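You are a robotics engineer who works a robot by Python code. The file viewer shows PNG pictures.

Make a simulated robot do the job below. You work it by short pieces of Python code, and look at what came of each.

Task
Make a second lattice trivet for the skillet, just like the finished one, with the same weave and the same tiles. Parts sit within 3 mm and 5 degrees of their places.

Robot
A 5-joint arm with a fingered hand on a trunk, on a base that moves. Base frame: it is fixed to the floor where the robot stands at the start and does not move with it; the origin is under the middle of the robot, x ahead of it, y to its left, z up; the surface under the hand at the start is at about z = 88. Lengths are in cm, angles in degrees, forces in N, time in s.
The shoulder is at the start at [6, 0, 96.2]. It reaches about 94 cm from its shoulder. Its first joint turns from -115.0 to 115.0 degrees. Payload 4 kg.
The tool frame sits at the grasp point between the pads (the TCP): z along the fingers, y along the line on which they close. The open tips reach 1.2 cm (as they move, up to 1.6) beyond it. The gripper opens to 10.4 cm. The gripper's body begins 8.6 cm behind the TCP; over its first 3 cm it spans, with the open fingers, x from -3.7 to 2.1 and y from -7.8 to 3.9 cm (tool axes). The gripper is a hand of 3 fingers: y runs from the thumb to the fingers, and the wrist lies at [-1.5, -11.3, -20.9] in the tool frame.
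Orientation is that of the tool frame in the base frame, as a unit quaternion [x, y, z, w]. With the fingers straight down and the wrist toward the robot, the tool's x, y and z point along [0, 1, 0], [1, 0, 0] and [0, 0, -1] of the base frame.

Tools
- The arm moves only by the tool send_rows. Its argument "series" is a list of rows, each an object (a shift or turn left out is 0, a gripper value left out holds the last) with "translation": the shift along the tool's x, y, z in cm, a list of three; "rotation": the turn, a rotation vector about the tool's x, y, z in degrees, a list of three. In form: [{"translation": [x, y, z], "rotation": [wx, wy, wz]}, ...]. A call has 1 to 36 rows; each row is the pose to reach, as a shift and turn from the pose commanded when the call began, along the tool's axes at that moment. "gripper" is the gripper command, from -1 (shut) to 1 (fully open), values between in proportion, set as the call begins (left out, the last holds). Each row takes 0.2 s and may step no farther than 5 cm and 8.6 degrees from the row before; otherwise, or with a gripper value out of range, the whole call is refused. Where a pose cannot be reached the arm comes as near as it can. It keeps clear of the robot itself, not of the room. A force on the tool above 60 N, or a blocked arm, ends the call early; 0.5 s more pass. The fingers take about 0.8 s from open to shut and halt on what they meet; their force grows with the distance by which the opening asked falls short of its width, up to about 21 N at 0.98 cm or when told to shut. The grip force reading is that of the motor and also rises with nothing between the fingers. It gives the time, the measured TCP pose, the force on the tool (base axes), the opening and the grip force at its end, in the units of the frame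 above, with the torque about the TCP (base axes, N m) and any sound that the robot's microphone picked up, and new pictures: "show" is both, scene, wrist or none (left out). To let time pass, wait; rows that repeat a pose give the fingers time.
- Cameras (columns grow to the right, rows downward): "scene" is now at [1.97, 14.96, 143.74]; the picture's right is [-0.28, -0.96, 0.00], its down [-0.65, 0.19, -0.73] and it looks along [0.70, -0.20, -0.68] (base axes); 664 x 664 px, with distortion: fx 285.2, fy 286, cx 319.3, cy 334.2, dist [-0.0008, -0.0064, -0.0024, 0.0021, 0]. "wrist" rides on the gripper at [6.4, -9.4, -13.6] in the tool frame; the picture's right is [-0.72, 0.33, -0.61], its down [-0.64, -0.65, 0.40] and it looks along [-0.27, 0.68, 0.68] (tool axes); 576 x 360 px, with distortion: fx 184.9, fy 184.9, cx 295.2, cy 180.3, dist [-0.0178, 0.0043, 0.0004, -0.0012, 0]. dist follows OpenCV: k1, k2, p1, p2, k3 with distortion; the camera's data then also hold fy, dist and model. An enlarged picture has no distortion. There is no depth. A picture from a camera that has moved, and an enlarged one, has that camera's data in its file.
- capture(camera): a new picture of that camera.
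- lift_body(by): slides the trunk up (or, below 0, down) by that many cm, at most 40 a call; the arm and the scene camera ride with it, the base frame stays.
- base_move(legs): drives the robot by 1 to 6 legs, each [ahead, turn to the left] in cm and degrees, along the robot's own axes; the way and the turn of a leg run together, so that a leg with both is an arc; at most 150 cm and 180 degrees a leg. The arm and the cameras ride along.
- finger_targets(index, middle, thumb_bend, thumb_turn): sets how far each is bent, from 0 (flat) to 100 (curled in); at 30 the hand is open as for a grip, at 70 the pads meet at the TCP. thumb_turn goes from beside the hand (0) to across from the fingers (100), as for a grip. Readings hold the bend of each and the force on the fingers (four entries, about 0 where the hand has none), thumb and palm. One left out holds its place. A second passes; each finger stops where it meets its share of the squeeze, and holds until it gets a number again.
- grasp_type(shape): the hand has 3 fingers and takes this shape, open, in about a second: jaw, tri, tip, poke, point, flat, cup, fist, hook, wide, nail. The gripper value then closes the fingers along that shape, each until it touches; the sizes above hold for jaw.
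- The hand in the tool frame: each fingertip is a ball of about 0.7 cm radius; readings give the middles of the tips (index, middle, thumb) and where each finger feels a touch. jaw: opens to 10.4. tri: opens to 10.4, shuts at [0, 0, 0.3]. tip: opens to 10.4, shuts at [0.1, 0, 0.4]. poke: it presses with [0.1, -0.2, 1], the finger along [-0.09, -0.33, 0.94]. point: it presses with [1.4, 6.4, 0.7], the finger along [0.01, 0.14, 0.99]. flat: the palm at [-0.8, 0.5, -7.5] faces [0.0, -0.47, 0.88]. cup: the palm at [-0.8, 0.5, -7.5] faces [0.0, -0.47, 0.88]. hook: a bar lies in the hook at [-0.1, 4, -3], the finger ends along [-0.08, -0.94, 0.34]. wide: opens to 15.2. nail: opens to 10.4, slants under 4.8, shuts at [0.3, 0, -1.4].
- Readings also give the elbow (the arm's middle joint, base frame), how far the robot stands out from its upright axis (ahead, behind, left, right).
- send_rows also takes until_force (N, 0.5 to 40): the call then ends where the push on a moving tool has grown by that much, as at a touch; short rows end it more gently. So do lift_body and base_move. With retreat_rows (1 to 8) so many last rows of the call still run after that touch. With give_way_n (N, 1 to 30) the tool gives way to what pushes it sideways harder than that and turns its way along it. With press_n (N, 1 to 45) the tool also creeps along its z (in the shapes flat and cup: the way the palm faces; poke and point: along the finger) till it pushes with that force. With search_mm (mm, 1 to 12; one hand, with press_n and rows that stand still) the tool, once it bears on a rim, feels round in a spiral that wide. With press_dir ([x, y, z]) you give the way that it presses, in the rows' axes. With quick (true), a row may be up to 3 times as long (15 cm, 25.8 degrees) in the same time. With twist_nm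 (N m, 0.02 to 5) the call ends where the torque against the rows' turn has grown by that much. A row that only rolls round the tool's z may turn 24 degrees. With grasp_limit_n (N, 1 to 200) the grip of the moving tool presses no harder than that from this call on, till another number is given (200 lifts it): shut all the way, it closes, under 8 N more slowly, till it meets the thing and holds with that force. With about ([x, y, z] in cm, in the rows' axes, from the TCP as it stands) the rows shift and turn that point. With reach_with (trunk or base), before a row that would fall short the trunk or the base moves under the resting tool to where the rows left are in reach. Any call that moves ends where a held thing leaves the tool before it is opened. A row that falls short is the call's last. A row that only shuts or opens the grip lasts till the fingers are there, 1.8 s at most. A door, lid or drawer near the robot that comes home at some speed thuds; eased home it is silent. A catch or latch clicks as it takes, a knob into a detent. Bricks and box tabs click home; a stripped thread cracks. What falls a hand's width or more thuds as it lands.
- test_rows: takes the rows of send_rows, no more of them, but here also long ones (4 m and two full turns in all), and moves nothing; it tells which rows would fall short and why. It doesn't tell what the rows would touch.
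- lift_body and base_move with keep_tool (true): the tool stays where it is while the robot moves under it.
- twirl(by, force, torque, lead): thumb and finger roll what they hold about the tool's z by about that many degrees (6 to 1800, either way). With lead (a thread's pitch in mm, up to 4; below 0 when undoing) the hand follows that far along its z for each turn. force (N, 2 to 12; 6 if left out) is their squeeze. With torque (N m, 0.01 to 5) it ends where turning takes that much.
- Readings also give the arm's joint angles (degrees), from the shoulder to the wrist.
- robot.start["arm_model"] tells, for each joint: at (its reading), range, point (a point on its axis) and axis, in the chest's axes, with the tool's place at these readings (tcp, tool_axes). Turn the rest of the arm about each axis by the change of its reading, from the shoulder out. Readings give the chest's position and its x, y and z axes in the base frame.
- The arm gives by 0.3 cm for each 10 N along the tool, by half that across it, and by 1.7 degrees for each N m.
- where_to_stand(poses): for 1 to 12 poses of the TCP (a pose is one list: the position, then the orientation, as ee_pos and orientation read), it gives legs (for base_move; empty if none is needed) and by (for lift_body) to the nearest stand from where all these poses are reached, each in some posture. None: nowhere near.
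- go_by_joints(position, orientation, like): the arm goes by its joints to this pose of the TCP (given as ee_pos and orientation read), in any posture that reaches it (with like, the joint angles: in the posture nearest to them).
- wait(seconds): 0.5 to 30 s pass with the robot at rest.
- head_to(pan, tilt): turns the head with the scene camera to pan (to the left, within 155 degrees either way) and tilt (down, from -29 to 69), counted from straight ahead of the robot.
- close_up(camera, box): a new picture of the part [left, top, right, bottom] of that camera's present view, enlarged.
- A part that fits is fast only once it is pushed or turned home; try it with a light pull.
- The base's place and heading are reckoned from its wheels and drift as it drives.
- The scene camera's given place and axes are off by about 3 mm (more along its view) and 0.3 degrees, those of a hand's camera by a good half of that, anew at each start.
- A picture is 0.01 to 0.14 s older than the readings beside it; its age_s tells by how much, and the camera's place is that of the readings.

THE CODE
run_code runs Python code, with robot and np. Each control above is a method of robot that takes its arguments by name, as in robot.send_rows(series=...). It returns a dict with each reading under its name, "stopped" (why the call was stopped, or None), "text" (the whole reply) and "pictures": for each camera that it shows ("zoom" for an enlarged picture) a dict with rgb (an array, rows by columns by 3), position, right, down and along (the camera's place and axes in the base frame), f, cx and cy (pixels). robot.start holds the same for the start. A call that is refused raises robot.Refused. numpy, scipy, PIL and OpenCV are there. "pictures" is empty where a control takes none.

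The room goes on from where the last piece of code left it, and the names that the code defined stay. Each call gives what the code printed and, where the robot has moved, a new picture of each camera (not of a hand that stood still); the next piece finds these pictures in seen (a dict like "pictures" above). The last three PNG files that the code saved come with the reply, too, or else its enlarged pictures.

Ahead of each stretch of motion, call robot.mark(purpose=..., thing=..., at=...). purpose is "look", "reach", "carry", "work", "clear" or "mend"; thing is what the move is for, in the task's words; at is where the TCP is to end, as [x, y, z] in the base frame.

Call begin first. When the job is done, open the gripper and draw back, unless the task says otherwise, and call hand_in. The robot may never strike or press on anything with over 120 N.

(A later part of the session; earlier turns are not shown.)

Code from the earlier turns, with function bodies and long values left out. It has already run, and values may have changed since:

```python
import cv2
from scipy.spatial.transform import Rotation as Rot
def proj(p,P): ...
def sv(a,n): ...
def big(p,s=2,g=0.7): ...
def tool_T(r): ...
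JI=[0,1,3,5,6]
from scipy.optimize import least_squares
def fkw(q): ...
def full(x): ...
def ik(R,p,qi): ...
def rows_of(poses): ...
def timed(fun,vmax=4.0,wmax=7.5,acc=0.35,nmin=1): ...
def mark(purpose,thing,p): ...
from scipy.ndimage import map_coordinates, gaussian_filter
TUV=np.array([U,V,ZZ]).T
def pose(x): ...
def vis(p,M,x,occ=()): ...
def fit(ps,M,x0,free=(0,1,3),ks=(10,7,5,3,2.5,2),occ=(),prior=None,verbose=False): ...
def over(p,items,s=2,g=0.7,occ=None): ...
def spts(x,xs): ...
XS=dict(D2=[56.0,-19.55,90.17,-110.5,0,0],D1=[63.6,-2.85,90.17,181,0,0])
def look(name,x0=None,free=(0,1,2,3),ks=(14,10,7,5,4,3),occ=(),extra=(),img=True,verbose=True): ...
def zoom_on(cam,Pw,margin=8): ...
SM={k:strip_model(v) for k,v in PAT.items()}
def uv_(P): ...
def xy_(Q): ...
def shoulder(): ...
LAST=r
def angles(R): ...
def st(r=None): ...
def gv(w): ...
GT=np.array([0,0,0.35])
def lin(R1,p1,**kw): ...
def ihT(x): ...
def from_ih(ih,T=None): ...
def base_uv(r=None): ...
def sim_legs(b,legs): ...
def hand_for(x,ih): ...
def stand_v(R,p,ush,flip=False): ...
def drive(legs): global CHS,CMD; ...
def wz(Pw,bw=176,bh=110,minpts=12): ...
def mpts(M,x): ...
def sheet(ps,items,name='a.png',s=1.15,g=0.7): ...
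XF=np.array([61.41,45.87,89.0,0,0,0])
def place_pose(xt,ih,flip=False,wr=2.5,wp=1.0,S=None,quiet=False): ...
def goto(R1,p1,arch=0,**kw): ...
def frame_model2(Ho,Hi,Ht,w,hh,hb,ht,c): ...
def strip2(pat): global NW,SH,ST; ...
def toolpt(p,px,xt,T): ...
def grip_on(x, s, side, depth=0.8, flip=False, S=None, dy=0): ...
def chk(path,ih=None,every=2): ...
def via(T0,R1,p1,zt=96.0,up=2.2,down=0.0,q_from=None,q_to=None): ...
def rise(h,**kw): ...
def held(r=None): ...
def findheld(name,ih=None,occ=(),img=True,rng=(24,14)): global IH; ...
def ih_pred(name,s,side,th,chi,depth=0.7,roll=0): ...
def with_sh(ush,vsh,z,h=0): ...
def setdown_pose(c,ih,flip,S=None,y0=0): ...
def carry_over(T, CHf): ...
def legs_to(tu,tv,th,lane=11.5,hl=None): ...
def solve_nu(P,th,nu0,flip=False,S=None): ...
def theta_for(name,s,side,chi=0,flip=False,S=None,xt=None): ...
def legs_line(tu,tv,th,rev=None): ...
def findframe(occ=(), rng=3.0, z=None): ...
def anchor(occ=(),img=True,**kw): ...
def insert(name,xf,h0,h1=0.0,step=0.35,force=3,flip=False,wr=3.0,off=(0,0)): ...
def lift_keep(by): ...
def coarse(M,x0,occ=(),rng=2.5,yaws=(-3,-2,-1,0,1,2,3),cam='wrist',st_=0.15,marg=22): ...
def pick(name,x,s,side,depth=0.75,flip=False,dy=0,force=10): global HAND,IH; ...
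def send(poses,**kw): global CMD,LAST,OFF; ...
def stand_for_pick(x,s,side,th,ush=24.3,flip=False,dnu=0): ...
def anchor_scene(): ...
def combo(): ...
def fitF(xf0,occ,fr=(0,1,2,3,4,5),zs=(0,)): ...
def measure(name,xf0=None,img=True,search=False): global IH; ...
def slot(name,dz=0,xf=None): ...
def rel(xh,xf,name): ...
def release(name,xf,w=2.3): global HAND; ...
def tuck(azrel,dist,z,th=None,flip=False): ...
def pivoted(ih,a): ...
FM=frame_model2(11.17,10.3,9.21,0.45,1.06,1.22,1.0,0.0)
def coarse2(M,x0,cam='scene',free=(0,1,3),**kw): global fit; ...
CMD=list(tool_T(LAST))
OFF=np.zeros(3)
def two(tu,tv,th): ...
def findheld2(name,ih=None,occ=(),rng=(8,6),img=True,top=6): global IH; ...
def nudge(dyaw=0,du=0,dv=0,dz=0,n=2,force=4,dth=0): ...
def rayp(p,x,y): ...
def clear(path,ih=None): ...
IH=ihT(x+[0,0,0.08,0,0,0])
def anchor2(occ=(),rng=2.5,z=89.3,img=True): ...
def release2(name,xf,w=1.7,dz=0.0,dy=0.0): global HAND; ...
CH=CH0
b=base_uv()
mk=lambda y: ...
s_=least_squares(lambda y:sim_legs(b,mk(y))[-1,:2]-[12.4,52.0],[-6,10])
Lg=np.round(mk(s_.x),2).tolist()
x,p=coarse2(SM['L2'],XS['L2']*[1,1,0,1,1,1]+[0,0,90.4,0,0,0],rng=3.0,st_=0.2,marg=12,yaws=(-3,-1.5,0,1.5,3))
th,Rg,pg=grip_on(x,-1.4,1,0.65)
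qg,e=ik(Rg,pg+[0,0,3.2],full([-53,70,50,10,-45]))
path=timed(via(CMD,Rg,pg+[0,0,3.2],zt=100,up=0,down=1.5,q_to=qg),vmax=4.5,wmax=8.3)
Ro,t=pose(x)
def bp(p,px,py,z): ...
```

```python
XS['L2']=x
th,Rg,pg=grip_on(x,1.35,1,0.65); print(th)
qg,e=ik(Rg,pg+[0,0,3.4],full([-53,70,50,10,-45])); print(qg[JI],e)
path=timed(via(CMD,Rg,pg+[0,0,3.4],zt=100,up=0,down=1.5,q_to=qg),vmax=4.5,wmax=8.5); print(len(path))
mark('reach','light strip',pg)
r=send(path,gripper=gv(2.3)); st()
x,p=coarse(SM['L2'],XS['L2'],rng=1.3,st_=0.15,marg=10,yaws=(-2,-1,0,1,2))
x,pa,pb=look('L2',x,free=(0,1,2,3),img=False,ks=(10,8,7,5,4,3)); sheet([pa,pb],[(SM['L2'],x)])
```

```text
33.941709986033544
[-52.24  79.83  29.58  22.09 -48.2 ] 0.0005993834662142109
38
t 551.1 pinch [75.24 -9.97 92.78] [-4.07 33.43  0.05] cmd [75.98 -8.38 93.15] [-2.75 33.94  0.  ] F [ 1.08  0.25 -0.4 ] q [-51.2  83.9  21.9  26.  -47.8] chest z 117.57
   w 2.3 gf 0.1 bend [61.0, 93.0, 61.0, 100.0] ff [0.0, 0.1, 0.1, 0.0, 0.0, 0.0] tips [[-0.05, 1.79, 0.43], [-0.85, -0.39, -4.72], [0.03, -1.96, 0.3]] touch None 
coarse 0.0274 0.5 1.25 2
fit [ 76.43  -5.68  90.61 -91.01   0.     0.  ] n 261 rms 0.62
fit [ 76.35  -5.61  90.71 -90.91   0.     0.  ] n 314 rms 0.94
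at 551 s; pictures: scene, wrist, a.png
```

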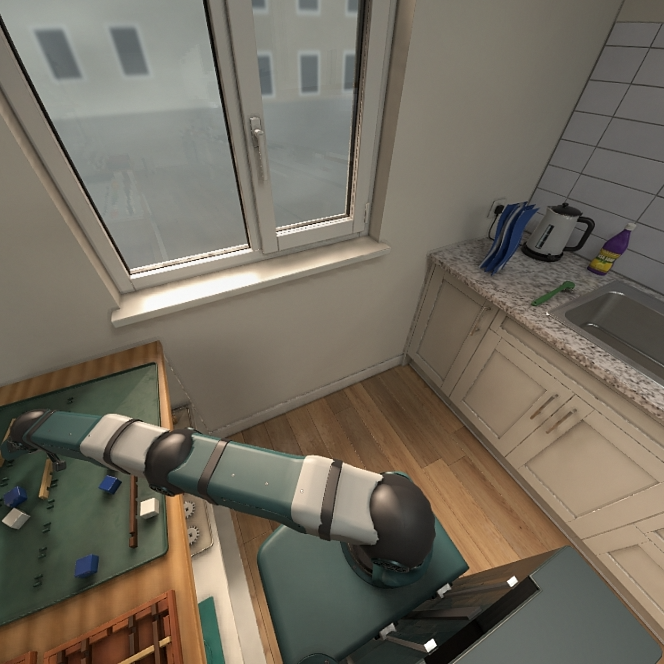

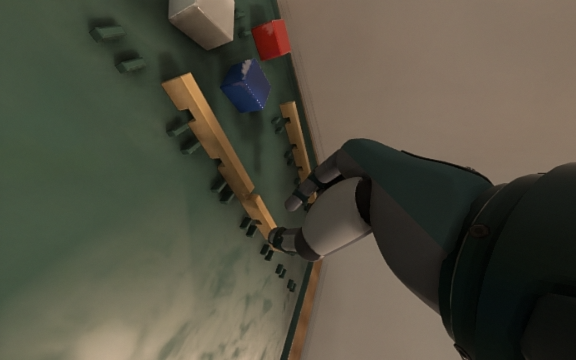

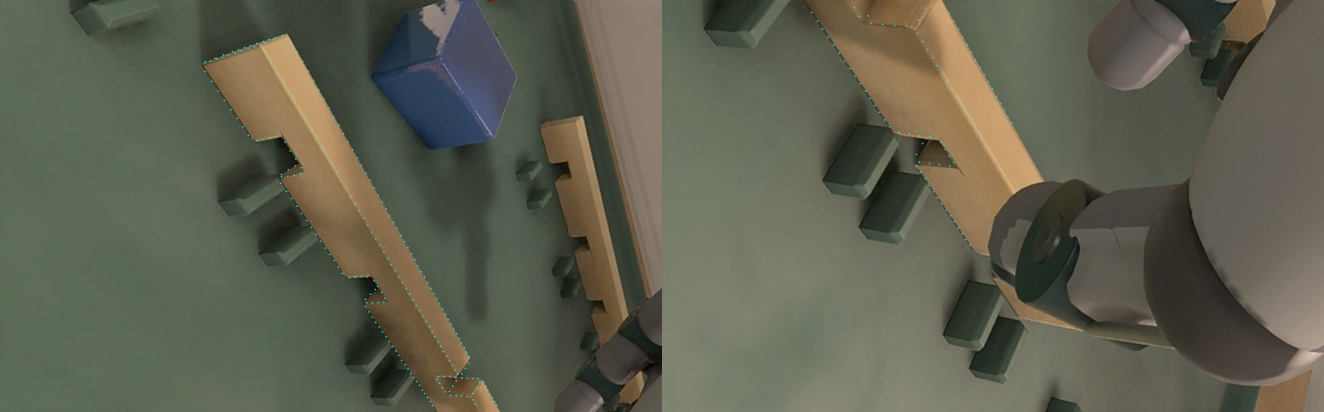

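```python
def retie(*xs):
    # make the commanded pose agree with the joint readings, and carry fitted poses along
    global CMD,OFF
    Rn,pn=fkw(np.array(LAST['joint angles'],float)); A=Rn@CMD[0].T; out=[]
    for x_ in xs:
        Ro,t=pose(x_); out.append(np.r_[uv_(A@(t-CMD[1])+pn),Rot.from_matrix(TUV.T@A@Ro).as_euler('ZYX',degrees=True)])
    CMD=[Rn,pn]; OFF=tool_T(LAST)[1]-pn; return out
x,=retie(x); print(x); st()
x,pa,pb=look('L2',x*[1,1,1,1,0,0],free=(0,1,2,3),img=False,ks=(10,8,7,5,4,3))
th,Rg,pg=grip_on(x,1.35,1,0.65); print(th,ik(Rg,pg,LAST['joint angles']))
print(robot.test_rows(series=rows_of(lin(Rg,pg,vmax=1.0,acc=0.7)))['text'][:400])
```

```text
[ 75.74  -7.05  90.42 -92.23   0.42  -0.05]
t 551.1 pinch [75.24 -9.97 92.78] [-4.07 33.43  0.05] cmd [75.31 -9.83 92.83] [-4.07 33.52  0.07] F [ 1.08  0.25 -0.4 ] q [-51.2  83.9  21.9  26.  -47.8] chest z 117.57
   w 2.3 gf 0.1 bend [61.0, 93.0, 61.0, 100.0] ff [0.0, 0.1, 0.1, 0.0, 0.0, 0.0] tips [[-0.05, 1.79, 0.43], [-0.85, -0.39, -4.72], [0.03, -1.96, 0.3]] touch None 
fit [ 75.74  -7.05  90.42 -92.6    0.    -0.  ] n 314 rms 0.82
34.31343255679959 (array([-52.14,  83.04,   0.  ,  28.93,   0.  ,  19.31, -48.6 ]), np.float64(0.0006002975393254212))
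every row is in reach
fingertips at the last pose, as now bent (base frame): [[70.1, -31.3, 89.7], [68.8, -28.4, 94.3], [66.6, -29.9, 89.7]]
at 551 s; pictures: scene, wrist, 1053_zoom.png, 1054_zoom.png
```

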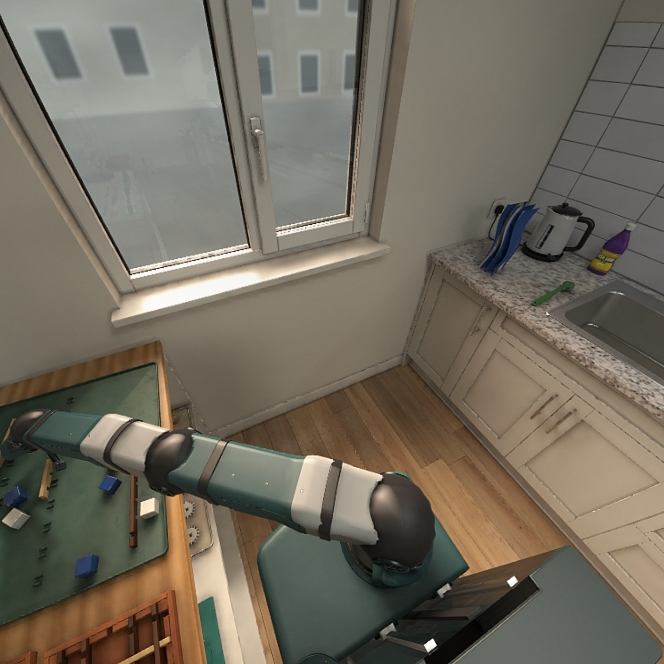

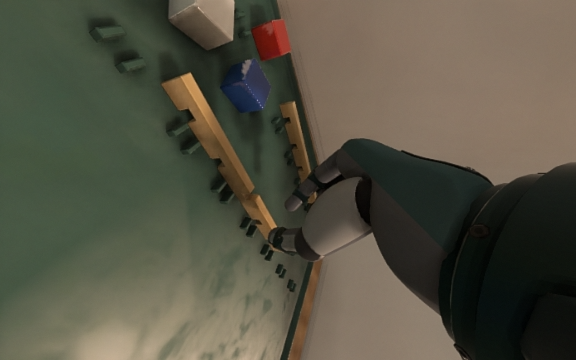

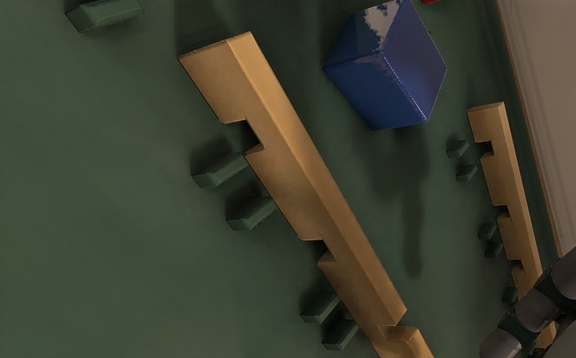

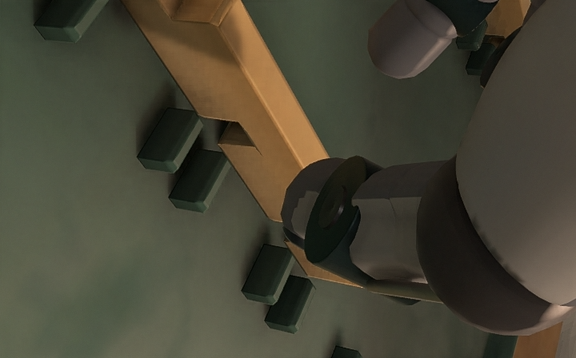

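```python
XS['L2']=x
ok=pick('L2',x,1.3,1,depth=0.7,force=13); print(ok)
if ok:
    mark('carry','light strip',xy_(slot('L2')[:3]+[1.3,0,0]))
    r=rise(3.5); st()
    xh=findheld2('L2',rng=(14,10)); print(xh, held())
    Rh,ph=hand_for(slot('L2'),IH); vs=stand_v(Rh,ph,24.0); print(angles(Rh),vs)
```

```text
theta 34.3
t 554.6 pinch [75.72 -8.38 89.53] [-2.69 34.27 -0.12] cmd [75.68 -8.35 89.72] [-2.6  34.28  0.  ] F [0.04 0.07 0.08] q [-52.2  83.3  28.6  19.3 -48.4] chest z 117.57
   w 0.52 gf 12.8 bend [70.0, 96.0, 67.0, 100.0] ff [12.4, 0.0, 0.0, 0.0, 12.4, 0.0] tips [[0.08, 0.59, 0.39], [-0.77, -0.28, -5.23], [-0.02, -1.07, 0.28]] touch [[0.09, 0.17, 0.27], None, [0.04, -0.59, 0.32]] 
True
t 555.7 pinch [75.75 -8.46 93.16] [-2.69 34.27 -0.12] cmd [75.68 -8.35 93.22] [-2.6  34.28  0.  ] F [ 0.29  0.09 -0.1 ] q [-52.2  78.   33.3  19.9 -48.5] chest z 117.57
   w 0.3 gf 13.2 bend [69.0, 100.0, 68.0, 100.0] ff [11.6, 0.0, 0.1, 0.1, 11.5, 0.1] tips [[0.32, 0.69, 0.4], [-0.77, -0.11, -5.9], [-0.02, -1.11, 0.3]] touch [[0.19, 0.26, 0.43], None, [0.03, -0.56, 0.33]] 
search 0.0285 [ 2.94 -0.07 -9.87  0.09  0.11 -0.27]
fit [ 75.64  -6.98  93.95 -88.19   0.54 -10.21] n 279 rms 0.69
[ 75.64  -6.98  93.95 -88.19   0.54 -10.21] True
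[ 85.51  34.02 -10.23] 0.1396732414387074
at 556 s; pictures: scene, wrist, a.png
```

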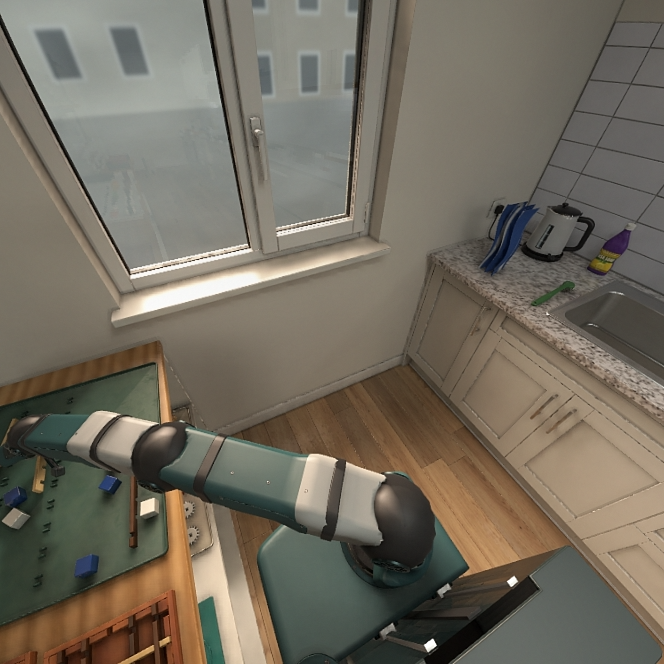

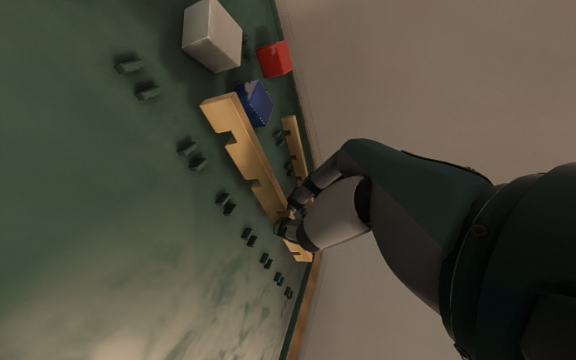

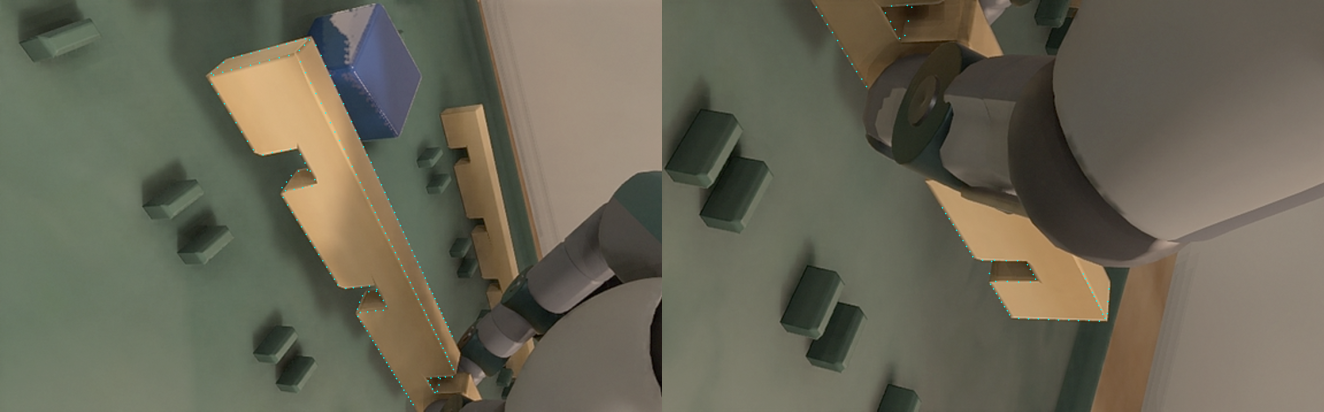

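```python
CHf=with_sh(24.0,vs,117.5); CH0=CH; CH=CHf; q,e=ik(Rh,ph,full([-52,40,110,-10,-48])); print(q[JI].round(1),e); CH=CH0
Rt,pt=carry_over((Rh,ph+[0,0,7.0]),CHf)
path=timed(via(CMD,Rt,pt,zt=97.5,up=2.0,q_to=q),vmax=3.5,wmax=6); chk(path,IH,every=3)
r=send(path,gripper=-1,grasp_limit_n=10); st()
xh=findheld2('L2',rng=(10,8)); print(xh, held())
Rh,ph=hand_for(slot('L2'),IH); vs=stand_v(Rh,ph,24.0); print(angles(Rh),vs)
```

```text
[-53.3  47.1 108.9 -33.  -41. ] 0.00036172206271279994
0 [75.7 -8.1 94.1] [-3. 34.  0.] low 93.0(0) [-52.  77.  34.  20. -49.] e0.00 ends [[75.0, 3.2, 92.7], [75.6, -17.2, 92.5]]
3 [72.1 -4.1 97.5] [-4. 34. -4.] low 96.3(1) [-53.  59.  67.   3. -45.] e0.00 ends [[71.8, 7.3, 96.0], [71.9, -13.1, 95.9]]
6 [64.6  2.9 97.5] [-6. 34. -9.] low 96.2(1) [-53.  44.  99. -18. -42.] e0.00 ends [[64.7, 14.3, 96.0], [64.3, -6.1, 96.0]]
9 [60.7  6.4 98.2] [ -6.  34. -10.] low 96.8(1) [-53.  37. 111. -25. -41.] e0.00 ends [[61.0, 17.7, 96.6], [60.4, -2.6, 96.6]]
rows 10 worst ik 0.00
t 558.3 pinch [60.54  5.95 97.92] [ -6.09  34.09 -10.22] cmd [60.76  6.17 97.88] [ -6.04  34.02 -10.22] F [-0.   -0.63 -0.4 ] q [-53.2  37.2 111.3 -25.5 -41.2] chest z 117.57
   w 0.42 gf 10.2 bend [69.0, 100.0, 67.0, 100.0] ff [10.2, 0.1, 0.0, 0.0, 10.2, 0.1] tips [[0.2, 0.67, 0.37], [-0.77, -0.11, -5.9], [0.09, -1.08, 0.22]] touch [[0.04, 0.35, 0.4], None, [0.07, -0.46, 0.34]] 
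search 0.0337 [-7.23 -0.35  2.57  0.09  0.19 -0.19]
fit [ 60.7    7.58  98.6  -97.52   0.2    8.77] n 295 rms 0.60
[ 60.7    7.58  98.6  -97.52   0.2    8.77] True
[91.5  34.   -1.45] -3.737046841843082
at 558 s; pictures: scene, wrist, a.png
```

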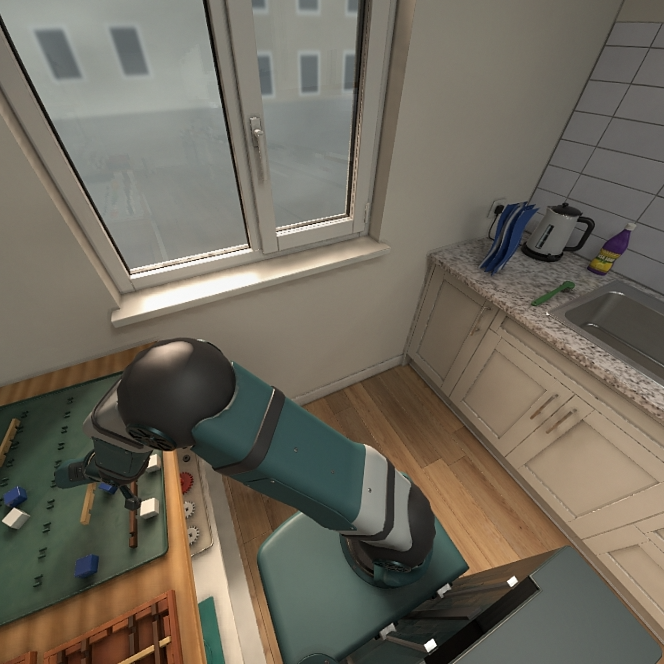

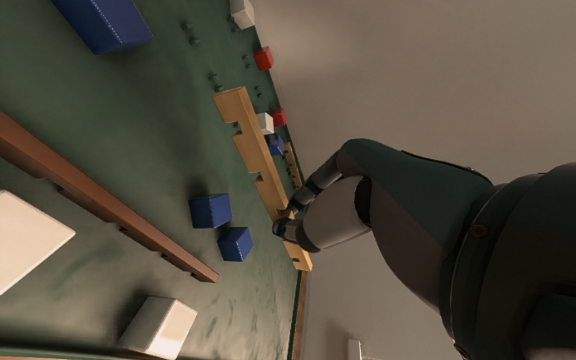

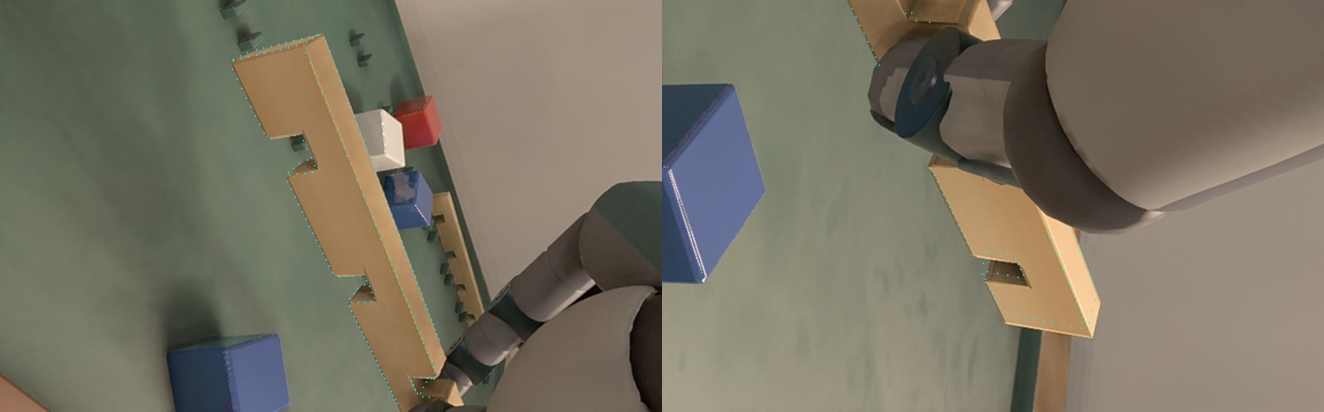

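```python
xh=findheld2('L2',rng=(4,4)); print(xh)
Rh,ph=hand_for(slot('L2'),IH); vs=stand_v(Rh,ph,24.0); print(angles(Rh),vs)
```

```text
search 0.0335 [-0.8  -0.27 -6.08  0.05  0.09 -0.22]
fit [ 60.7    7.58  98.59 -97.51   0.21   8.72] n 295 rms 0.57
[ 60.7    7.58  98.59 -97.51   0.21   8.72]
[91.49 34.01 -1.51] -3.7675516743731876
at 558 s; pictures: a.png
```

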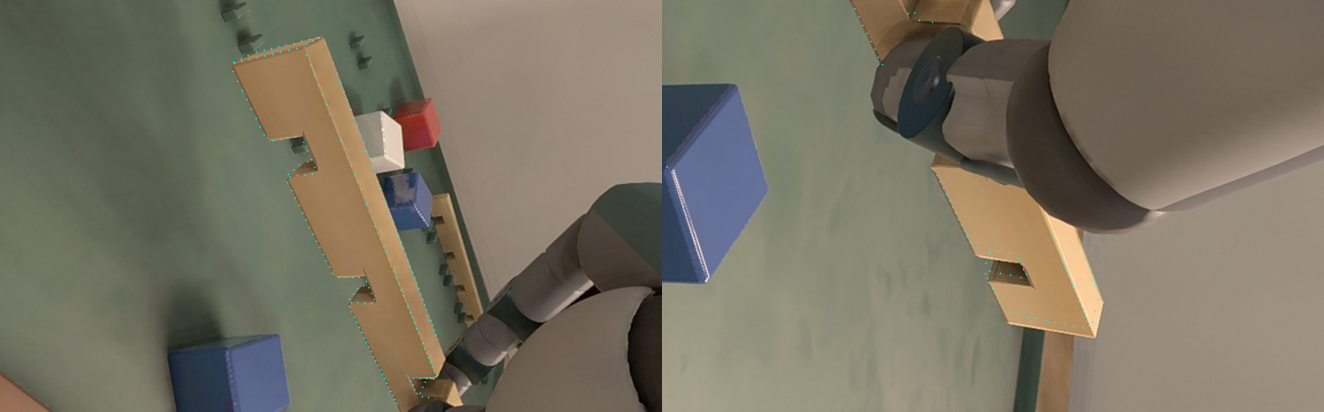

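```python
from scipy.optimize import differential_evolution as de
def refine(name,x0,occ=(),rng=(5,4,7,.25,.35,.3),img=True,sig=2.0):
    global IH
    x0=np.array(x0,float); R,p=tool_T(LAST); sg=1 if (pose(x0)[0][:,0]@R[:,0])>0 else -1
    ps=[zoom_on('wrist',spts(x0,[sg*10.4,0])),zoom_on('wrist',spts(x0,[-sg*3,-sg*10.4]),12)]
    Ro,t=pose(x0); G=CMD[1]+CMD[0]@GT; dat=[]
    for p in ps:
        a=np.log(p['rgb'].astype('float32')+8)
        gx=np.stack([gaussian_filter(a[...,c],sig,order=(0,1)) for c in range(3)]); gy=np.stack([gaussian_filter(a[...,c],sig,order=(1,0)) for c in range(3)])
        P,D=vis(p,dict(SM[name],step=0.12),x0,occ)
        w=np.where(np.abs(D[:,0])>0.9,1.0,3.0); dat.append((p,gx,gy,P,D,w,a.shape))
    def T_(y):
        R2=Ro@Rot.from_euler('ZYX',y[:3],degrees=True).as_matrix(); return R2,G+R2@Ro.T@(t-G)+Ro@y[3:]
    def sc(y):
        R2,t2=T_(y); tot=0
        for p,gx,gy,P,D,w,shp in dat:
            if not len(P): continue
            A=proj(p,P@R2.T+t2); T=proj(p,(P+0.1*D)@R2.T+t2)-A; T/=np.linalg.norm(T,axis=1)[:,None]+1e-9
            i=np.clip(A.round().astype(int),0,[shp[1]-1,shp[0]-1]); X=gx[:,i[:,1],i[:,0]]; Y=gy[:,i[:,1],i[:,0]]
            g=np.sqrt(((-X*T[:,1]+Y*T[:,0])**2).sum(0)); g2=np.sqrt(((X*T[:,0]+Y*T[:,1])**2).sum(0))
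            tot+=(w*(np.sqrt(g)-np.sqrt(g2))).sum()
        return tot/sum(d[5].sum() for d in dat)
    s=de(lambda y:-sc(y),[(-a,a) for a in rng],popsize=20,maxiter=80,seed=2,polish=False,tol=1e-3,x0=np.zeros(6))
    R2,t2=T_(s.x); x=np.r_[uv_(t2),Rot.from_matrix(TUV.T@R2).as_euler('ZYX',degrees=True)]; print('refine %.4f -> %.4f'%(sc(np.zeros(6)),-s.fun),s.x.round(2))
    x=fit(ps,SM[name],x,free=range(6),ks=(4,3,3),occ=occ,verbose=True); IH=ihT(x)
    if img: sheet(ps,[(SM[name],x)])
    return x
xh=refine('L2',xh)
Rh,ph=hand_for(slot('L2'),IH); vs=stand_v(Rh,ph,24.0); print(angles(Rh),vs)
```

```text
refine 0.1974 -> 0.2503 [-1.04 -0.81 -0.23  0.01 -0.04  0.04]
fit [ 60.65   7.59  98.63 -98.44  -0.32   8.68] n 299 rms 0.71
[92.3  33.34 -1.56] -6.577872670475365
at 558 s; pictures: a.png
```

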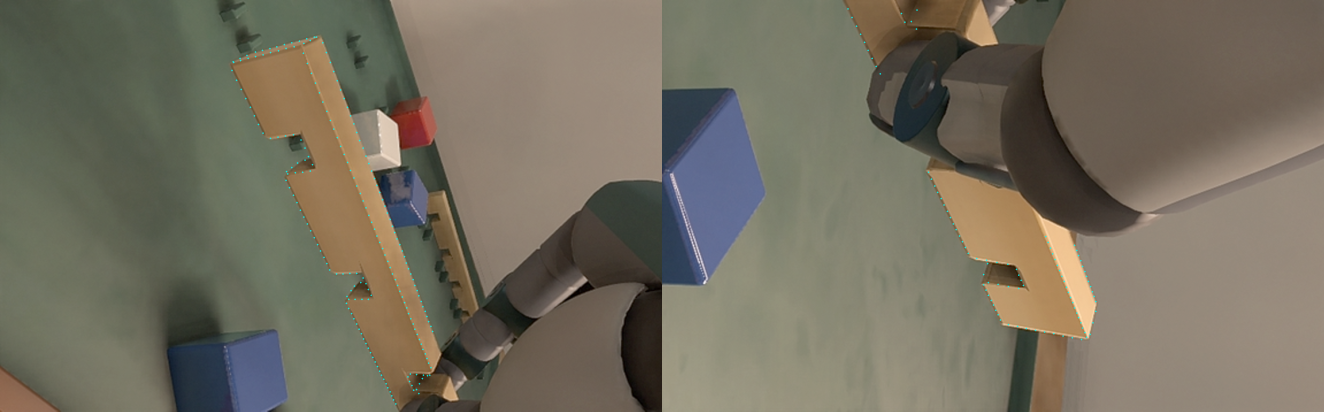

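```python
S=shoulder(); Ra,pa_=CMD
def swing(a):
    S=shoulder(); Ra,pa_=CMD
    return timed(lambda s:(lambda A:(A@Ra,S+A@(pa_-S)))(Rot.from_euler('z',a*s,degrees=True).as_matrix()),vmax=4.5)
path=swing(28); 
L=two(18.0,-4.8,0); print(L)
# where the pinch and the strip ends go during the drive
b=base_uv(); Rn,pn=path[-1]; Ro=Rn@IH[0]; t=pn+Rn@IH[1]; E=uv_(np.array([t+Ro@np.array([s_,0,-2]) for s_ in(-10.2,10.2)]+[pn+Rn@np.array([0,4,-5])]))[:,:2]-b[:2]
tr=sim_legs(b,L); Q=np.array([[(Rot.from_euler('z',k[2]-b[2],degrees=True).as_matrix()[:2,:2]@e)+k[:2] for e in E] for k in tr]); print(Q[...,0].max(),Q[...,1].min(),tr[60])
```

```text
[[49.7, 0.0], [11.52, 91.55]]
81.35445469487392 -24.234438884926554 [ 10.79   2.61 -91.55]
at 558 s; pictures: none, as the robot has not moved
```

```python
r=send(path)
if not r['stopped']: drive(L)
st(); print(held())
```

```text
drive None 567.4 [14.58, -8.4, -20.2] [17.74 -4.35 -1.91] 
t 567.4 pinch [36.49 56.91 97.93] [111.55  34.04 -10.25] cmd [36.65 57.27 98.07] [111.6   34.02 -10.22] F [-0.19  0.25 -0.1 ] q [-81.2  36.8 111.9 -25.7 -41. ] chest z 117.76
   w 0.39 gf 10.5 bend [69.0, 100.0, 67.0, 100.0] ff [8.9, 0.0, 0.0, 0.1, 8.9, 0.0] tips [[0.2, 0.67, 0.37], [-0.77, -0.11, -5.9], [0.03, -0.98, 0.21]] touch [[0.06, 0.23, 0.43], None, [0.12, -0.61, 0.26]] 
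True
at 567 s; pictures: scene, wrist
```

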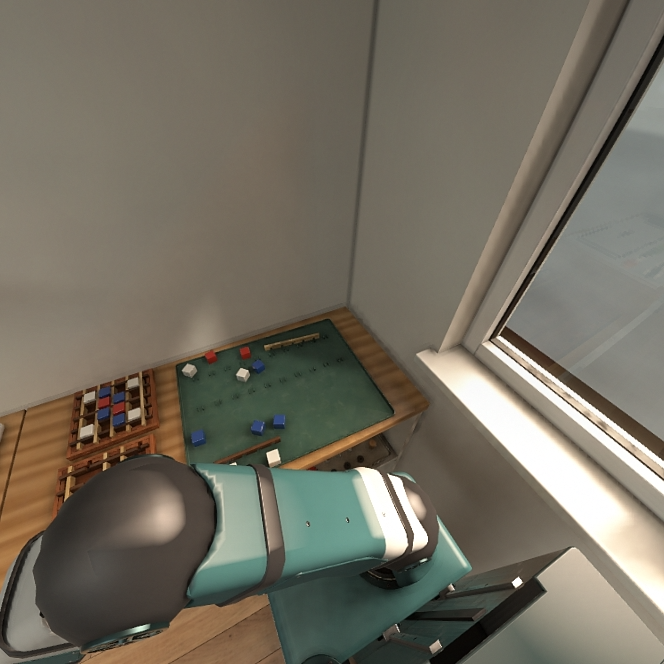

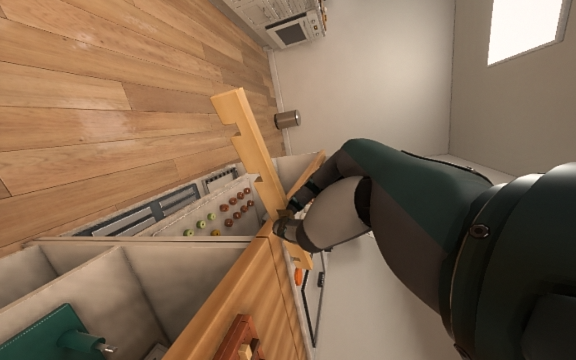

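```python
retie(); XF[2]=89.1
xh=refine('L2',from_ih(IH),img=False)
Rp,pp=place_pose(slot('L2',3.6),IH)
path=timed(via(CMD,Rp,pp,zt=97.8,up=0,down=0.8),vmax=3.5); chk(path,IH,every=4)
r=send(path); st()
xh=refine('L2',from_ih(IH),occ=[(combo(),XF)])
anchor2(occ=[(SM['L2'],xh)],rng=3.0,z=89.1)
xh=from_ih(IH); d=rel(xh,XF,'L2'); Rp,pp=place_pose(slot('L2',2.3),IH)
```

```text
refine 0.0835 -> 0.1766 [ 0.54 -0.59 -1.98  0.07  0.1  -0.08]
fit [35.53 56.33 98.85 19.37 -1.02  6.76] n 300 rms 0.75
misfit 2.89 -> pitch, roll [-0.73 -3.14]
0 [37.  56.8 98.2] [111.  34. -10.] low 96.8(1) [-81.  37. 112. -26. -41.] e0.00 ends [[26.3, 53.2, 96.4], [45.5, 59.9, 96.8]]
4 [47.7 55.5 97.8] [103.  34.  -6.] low 96.5(1) [-71.  39. 106. -18. -44.] e0.00 ends [[36.6, 53.3, 96.0], [56.6, 57.2, 96.4]]
8 [60.  51.3 97.5] [94. 33. -1.] low 96.4(1) [-60.  42.  98. -10. -47.] e0.00 ends [[48.7, 50.7, 95.8], [69.1, 51.4, 96.1]]
11 [62.5 50.  94.3] [92. 33. -0.] low 93.2(0) [-58.  46.  96. -11. -47.] e0.00 ends [[51.2, 49.8, 92.6], [71.6, 49.8, 92.8]]
rows 12 worst ik 0.00
t 570.2 pinch [62.4  50.1  93.84] [91.88 33.17 -0.53] cmd [62.71 50.01 93.97] [91.87 33.36 -0.36] F [-0.09  0.29 -0.5 ] q [-57.9  46.3  96.4 -11.2 -47.1] chest z 117.76
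   w 0.39 gf 9.6 bend [69.0, 100.0, 67.0, 100.0] ff [8.7, 0.0, 0.1, 0.1, 8.9, 0.0] tips [[0.2, 0.67, 0.37], [-0.77, -0.11, -5.9], [0.13, -0.95, 0.13]] touch [[0.11, 0.32, 0.37], None, [0.06, -0.46, 0.29]] 
refine 0.2609 -> 0.2677 [ 0.13  0.1  -1.5  -0.    0.    0.01]
fit [61.38 49.96 94.69  0.12 -0.62 -4.39] n 296 rms 0.77
coarse 0.0262 0.52 -0.36 -1
fit [61.84 45.57 89.21 -1.18  0.    0.  ] n 1883 rms 0.68
fit [61.87 45.56 89.24 -1.25  0.    0.  ] n 2156 rms 0.88
base [18.36 -5.   -0.67] shoulder [ 24.36  -5.07 117.77]
vs slot (along, across, up): start [-0.55  0.04  3.37] mid [-0.56  0.27  3.48] end [-0.56  0.51  3.58] roll -4.4
misfit 2.51 -> pitch, roll [-0.67 -2.83]
at 570 s; pictures: scene, wrist, a.png, c.png
```

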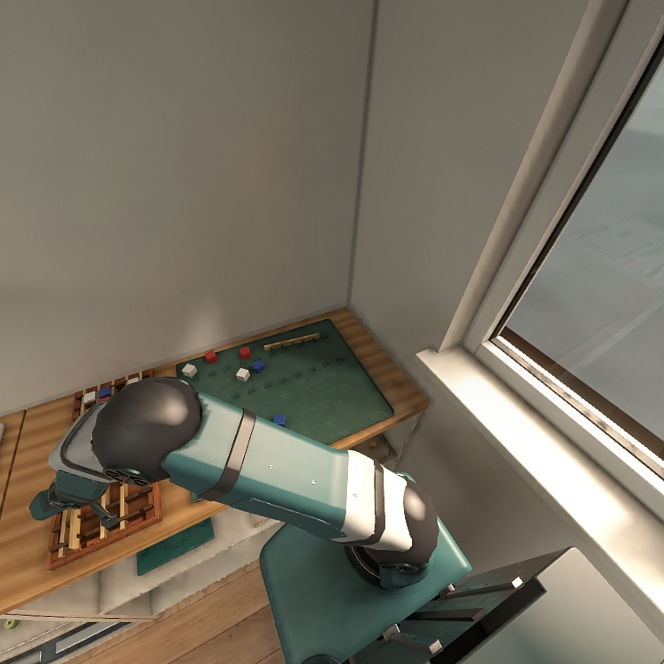

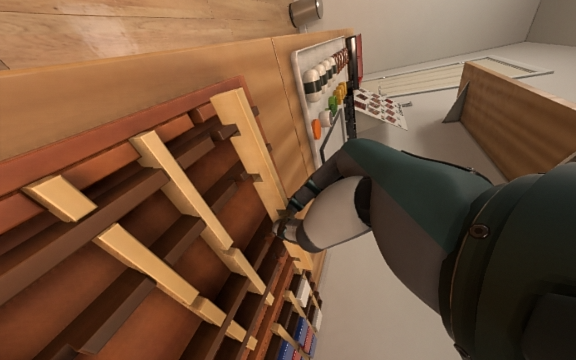

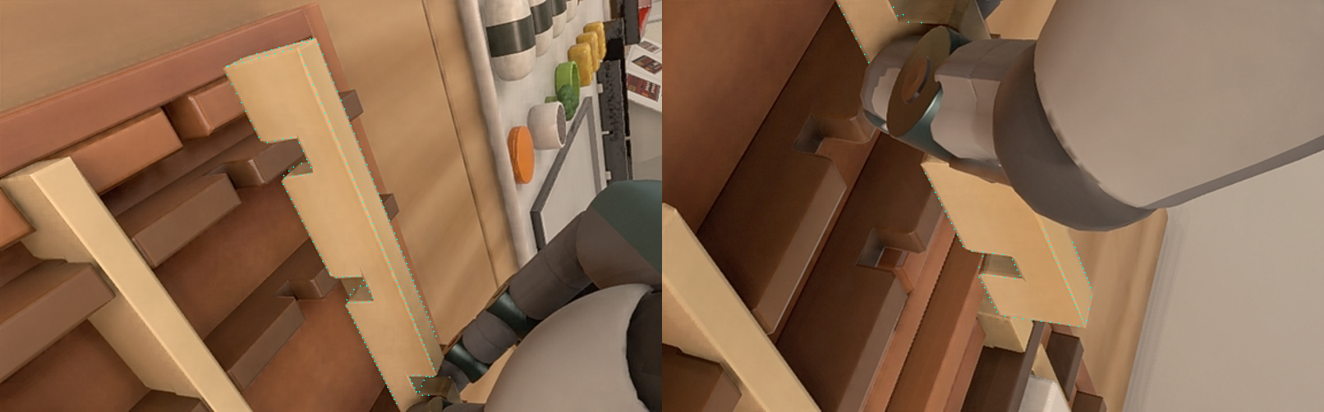

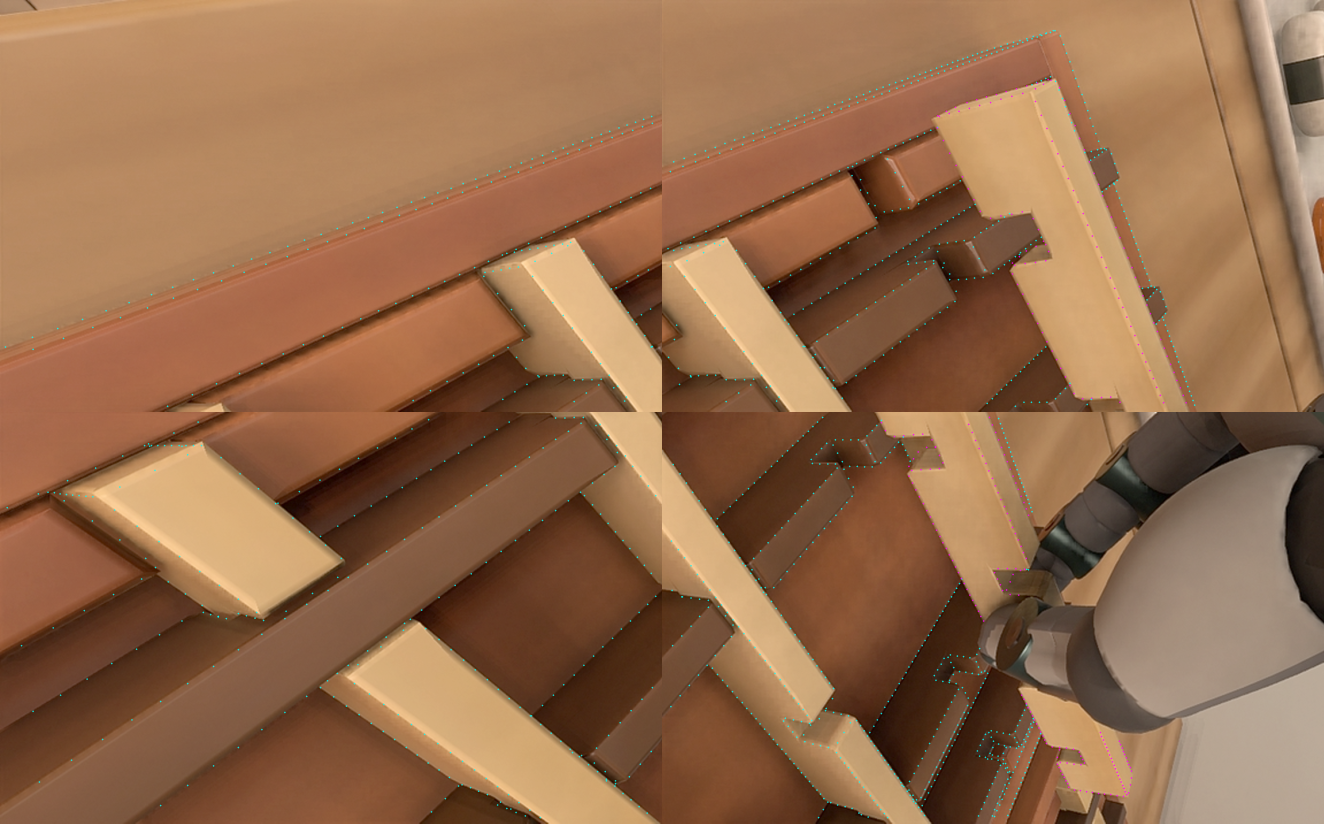

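```python
Rp,pp=place_pose(slot('L2',2.25),IH,wr=2.0)
r=send(lin(Rp,pp,vmax=0.6,wmax=1.0,nmin=3)); st()
def measure2(name,xf0,rng=(3,2,4,.15,.2,.2),img=True):
    M=combo(); xh=refine(name,from_ih(IH),occ=[(M,xf0)],rng=rng,img=False)
    pz=wz(mpts(FM,xf0)); xf=fit(pz,M,xf0,free=(0,1,2,3),ks=(12,10,8),occ=[(SM[name],xh)]); xf=fit(pz,M,xf,free=range(6),ks=(8,6,4,3),occ=[(SM[name],xh)],verbose=True)
    if img:
        Ro,t=pose(xh); ps=[zoom_on('wrist',np.array([[a,b_,c] for a in aa for b_ in(-1,1) for c in(0,-2-(xh[2]-xf[2]-2)*0.5)])@Ro.T+t,4) for aa in((-10.4,-6.5),(10.4,6.5))]
        sv(np.vstack([np.hstack([cv2.resize(over(p,[(M,xf),(SM[name],xh)],2,0.7),None,fx=.575,fy=.575,interpolation=cv2.INTER_AREA) for p in ps]),np.hstack([cv2.resize(big(p,2,0.7),None,fx=.575,fy=.575,interpolation=cv2.INTER_AREA) for p in ps])]),'a.png')
    return xh,xf,rel(xh,xf,name)
xh,xf,d=measure2('L2',XF)
```

```text
misfit 2.51 -> pitch, roll [-0.91 -2.48]
t 571.6 pinch [62.55 50.02 92.58] [91.82 33.77 -2.23] cmd [62.72 50.01 92.75] [91.79 33.7  -2.27] F [ 0.38 -0.18 -0.3 ] q [-57.3  47.8  97.1 -15.2 -46.3] chest z 117.76
   w 0.38 gf 10.6 bend [69.0, 100.0, 67.0, 100.0] ff [9.0, 0.1, 0.1, 0.0, 9.0, 0.0] tips [[0.2, 0.67, 0.37], [-0.77, -0.11, -5.9], [-0.1, -1.06, 0.18]] touch [[0.08, 0.3, 0.48], None, [0.07, -0.54, 0.24]] 
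refine 0.0805 -> 0.2736 [ 3.   -0.7  -0.78  0.06  0.03  0.01]
fit [61.42 49.85 93.51  3.32 -1.25 -3.28] n 286 rms 0.62
fit [61.39 45.92 89.27 -0.16 -0.01  0.12] n 1996 rms 0.85
vs slot (along, across, up): start [ 0.08 -0.75  2.04] mid [ 0.06 -0.15  2.26] end [0.04 0.44 2.47] roll -3.3
at 572 s; pictures: scene, wrist, a.png
```

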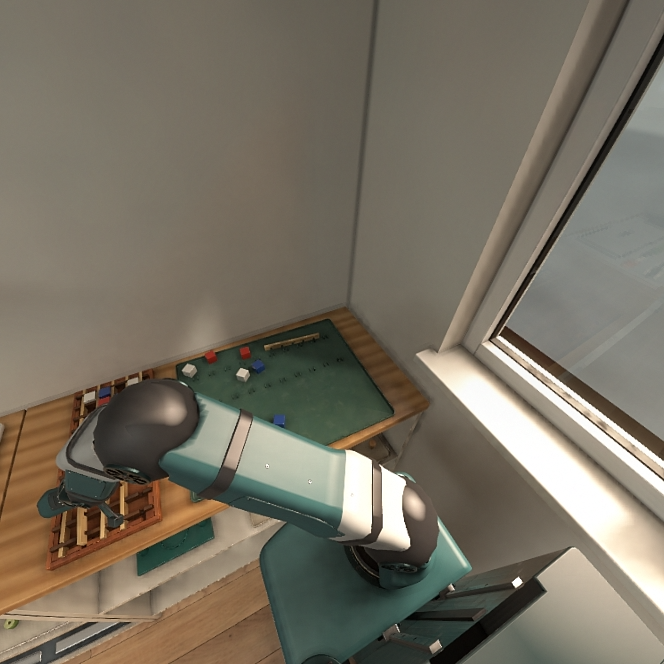

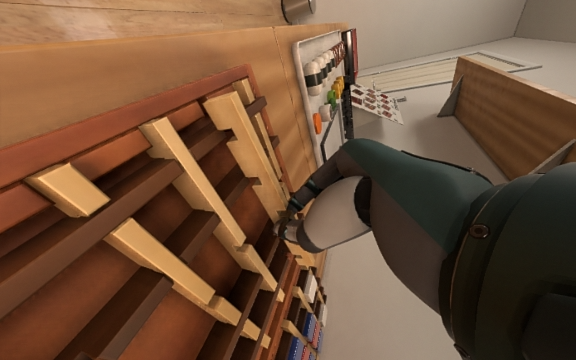

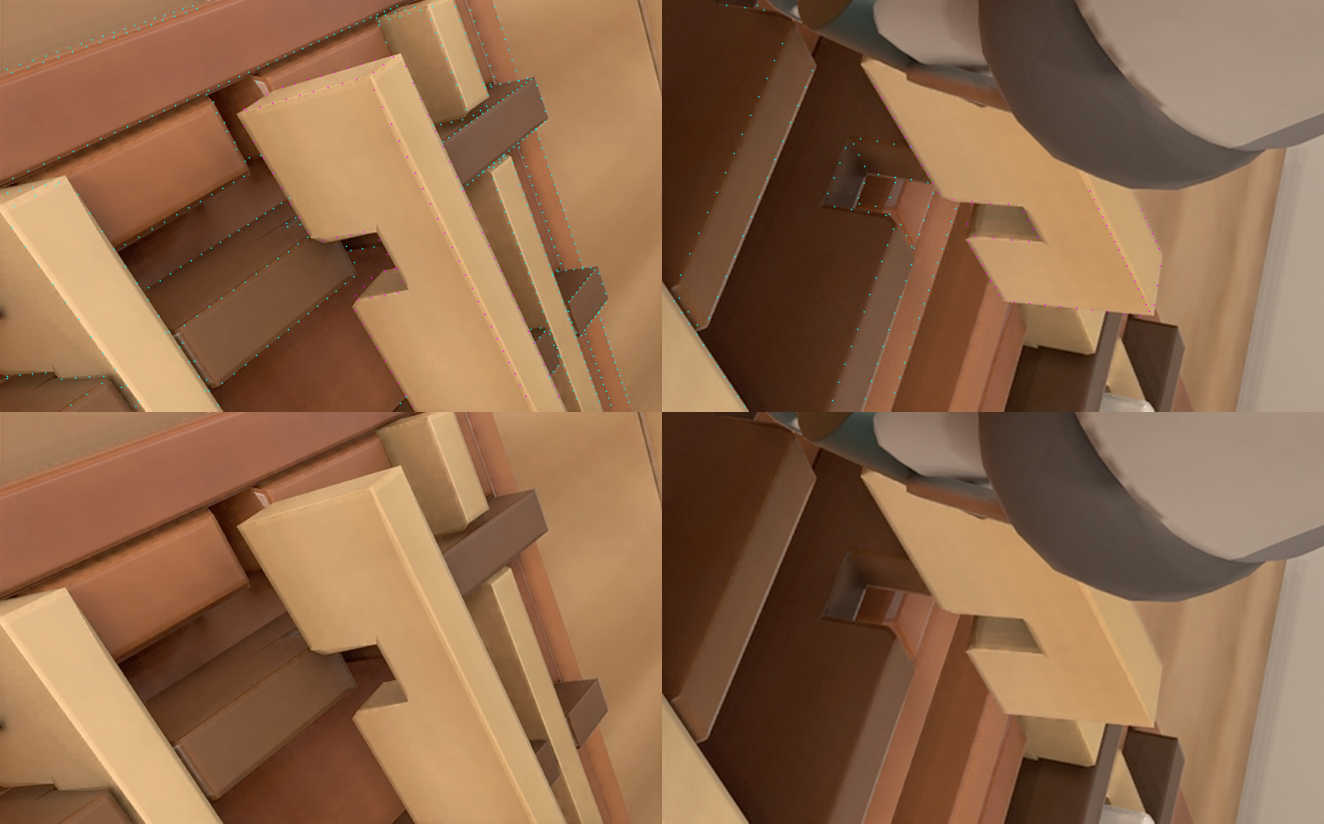

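```python
Rp,pp=place_pose(slot('L2',0,xf),IH,wr=2.0); print(angles(Rp))
rows=lin(Rp,pp+[0,0,2.15],vmax=0.6,wmax=1.5,nmin=2)+[(Rp,pp+[0,0,h]) for h in(1.9,1.65,1.45)]
r=send(rows,until_force=2.5); st()
xh,xf,d=measure2('L2',xf,rng=(5,2,5,.15,.2,.2))
```

```text
misfit -1.14 -> pitch, roll [0.45 1.16]
[88.21 31.88 -6.77]
t 574.1 pinch [62.49 50.04 91.59] [88.58 32.05 -6.53] cmd [62.69 50.03 91.92] [88.21 31.88 -6.77] F [-0.44  0.06  0.8 ] q [-57.1  49.1  98.3 -20.2 -41.4] chest z 117.76
   w 0.39 gf 10.1 bend [69.0, 100.0, 67.0, 100.0] ff [9.0, 0.0, 0.1, 0.1, 9.1, 0.0] tips [[0.2, 0.67, 0.37], [-0.77, -0.11, -5.9], [-0.03, -1.0, 0.18]] touch [[0.17, 0.33, 0.39], None, [-0.15, -0.48, 0.36]] 
refine 0.2166 -> 0.2793 [-0.31  0.35  0.18  0.01  0.03 -0.03]
fit [61.41 49.91 92.7  -0.5   0.73  1.49] n 267 rms 0.62
fit [61.35 45.92 89.32 -0.29  0.07  0.33] n 1959 rms 0.84
vs slot (along, across, up): start [0.02 0.08 1.48] mid [0.02 0.05 1.37] end [0.02 0.01 1.26] roll 1.5
at 574 s; pictures: scene, wrist, a.png
```

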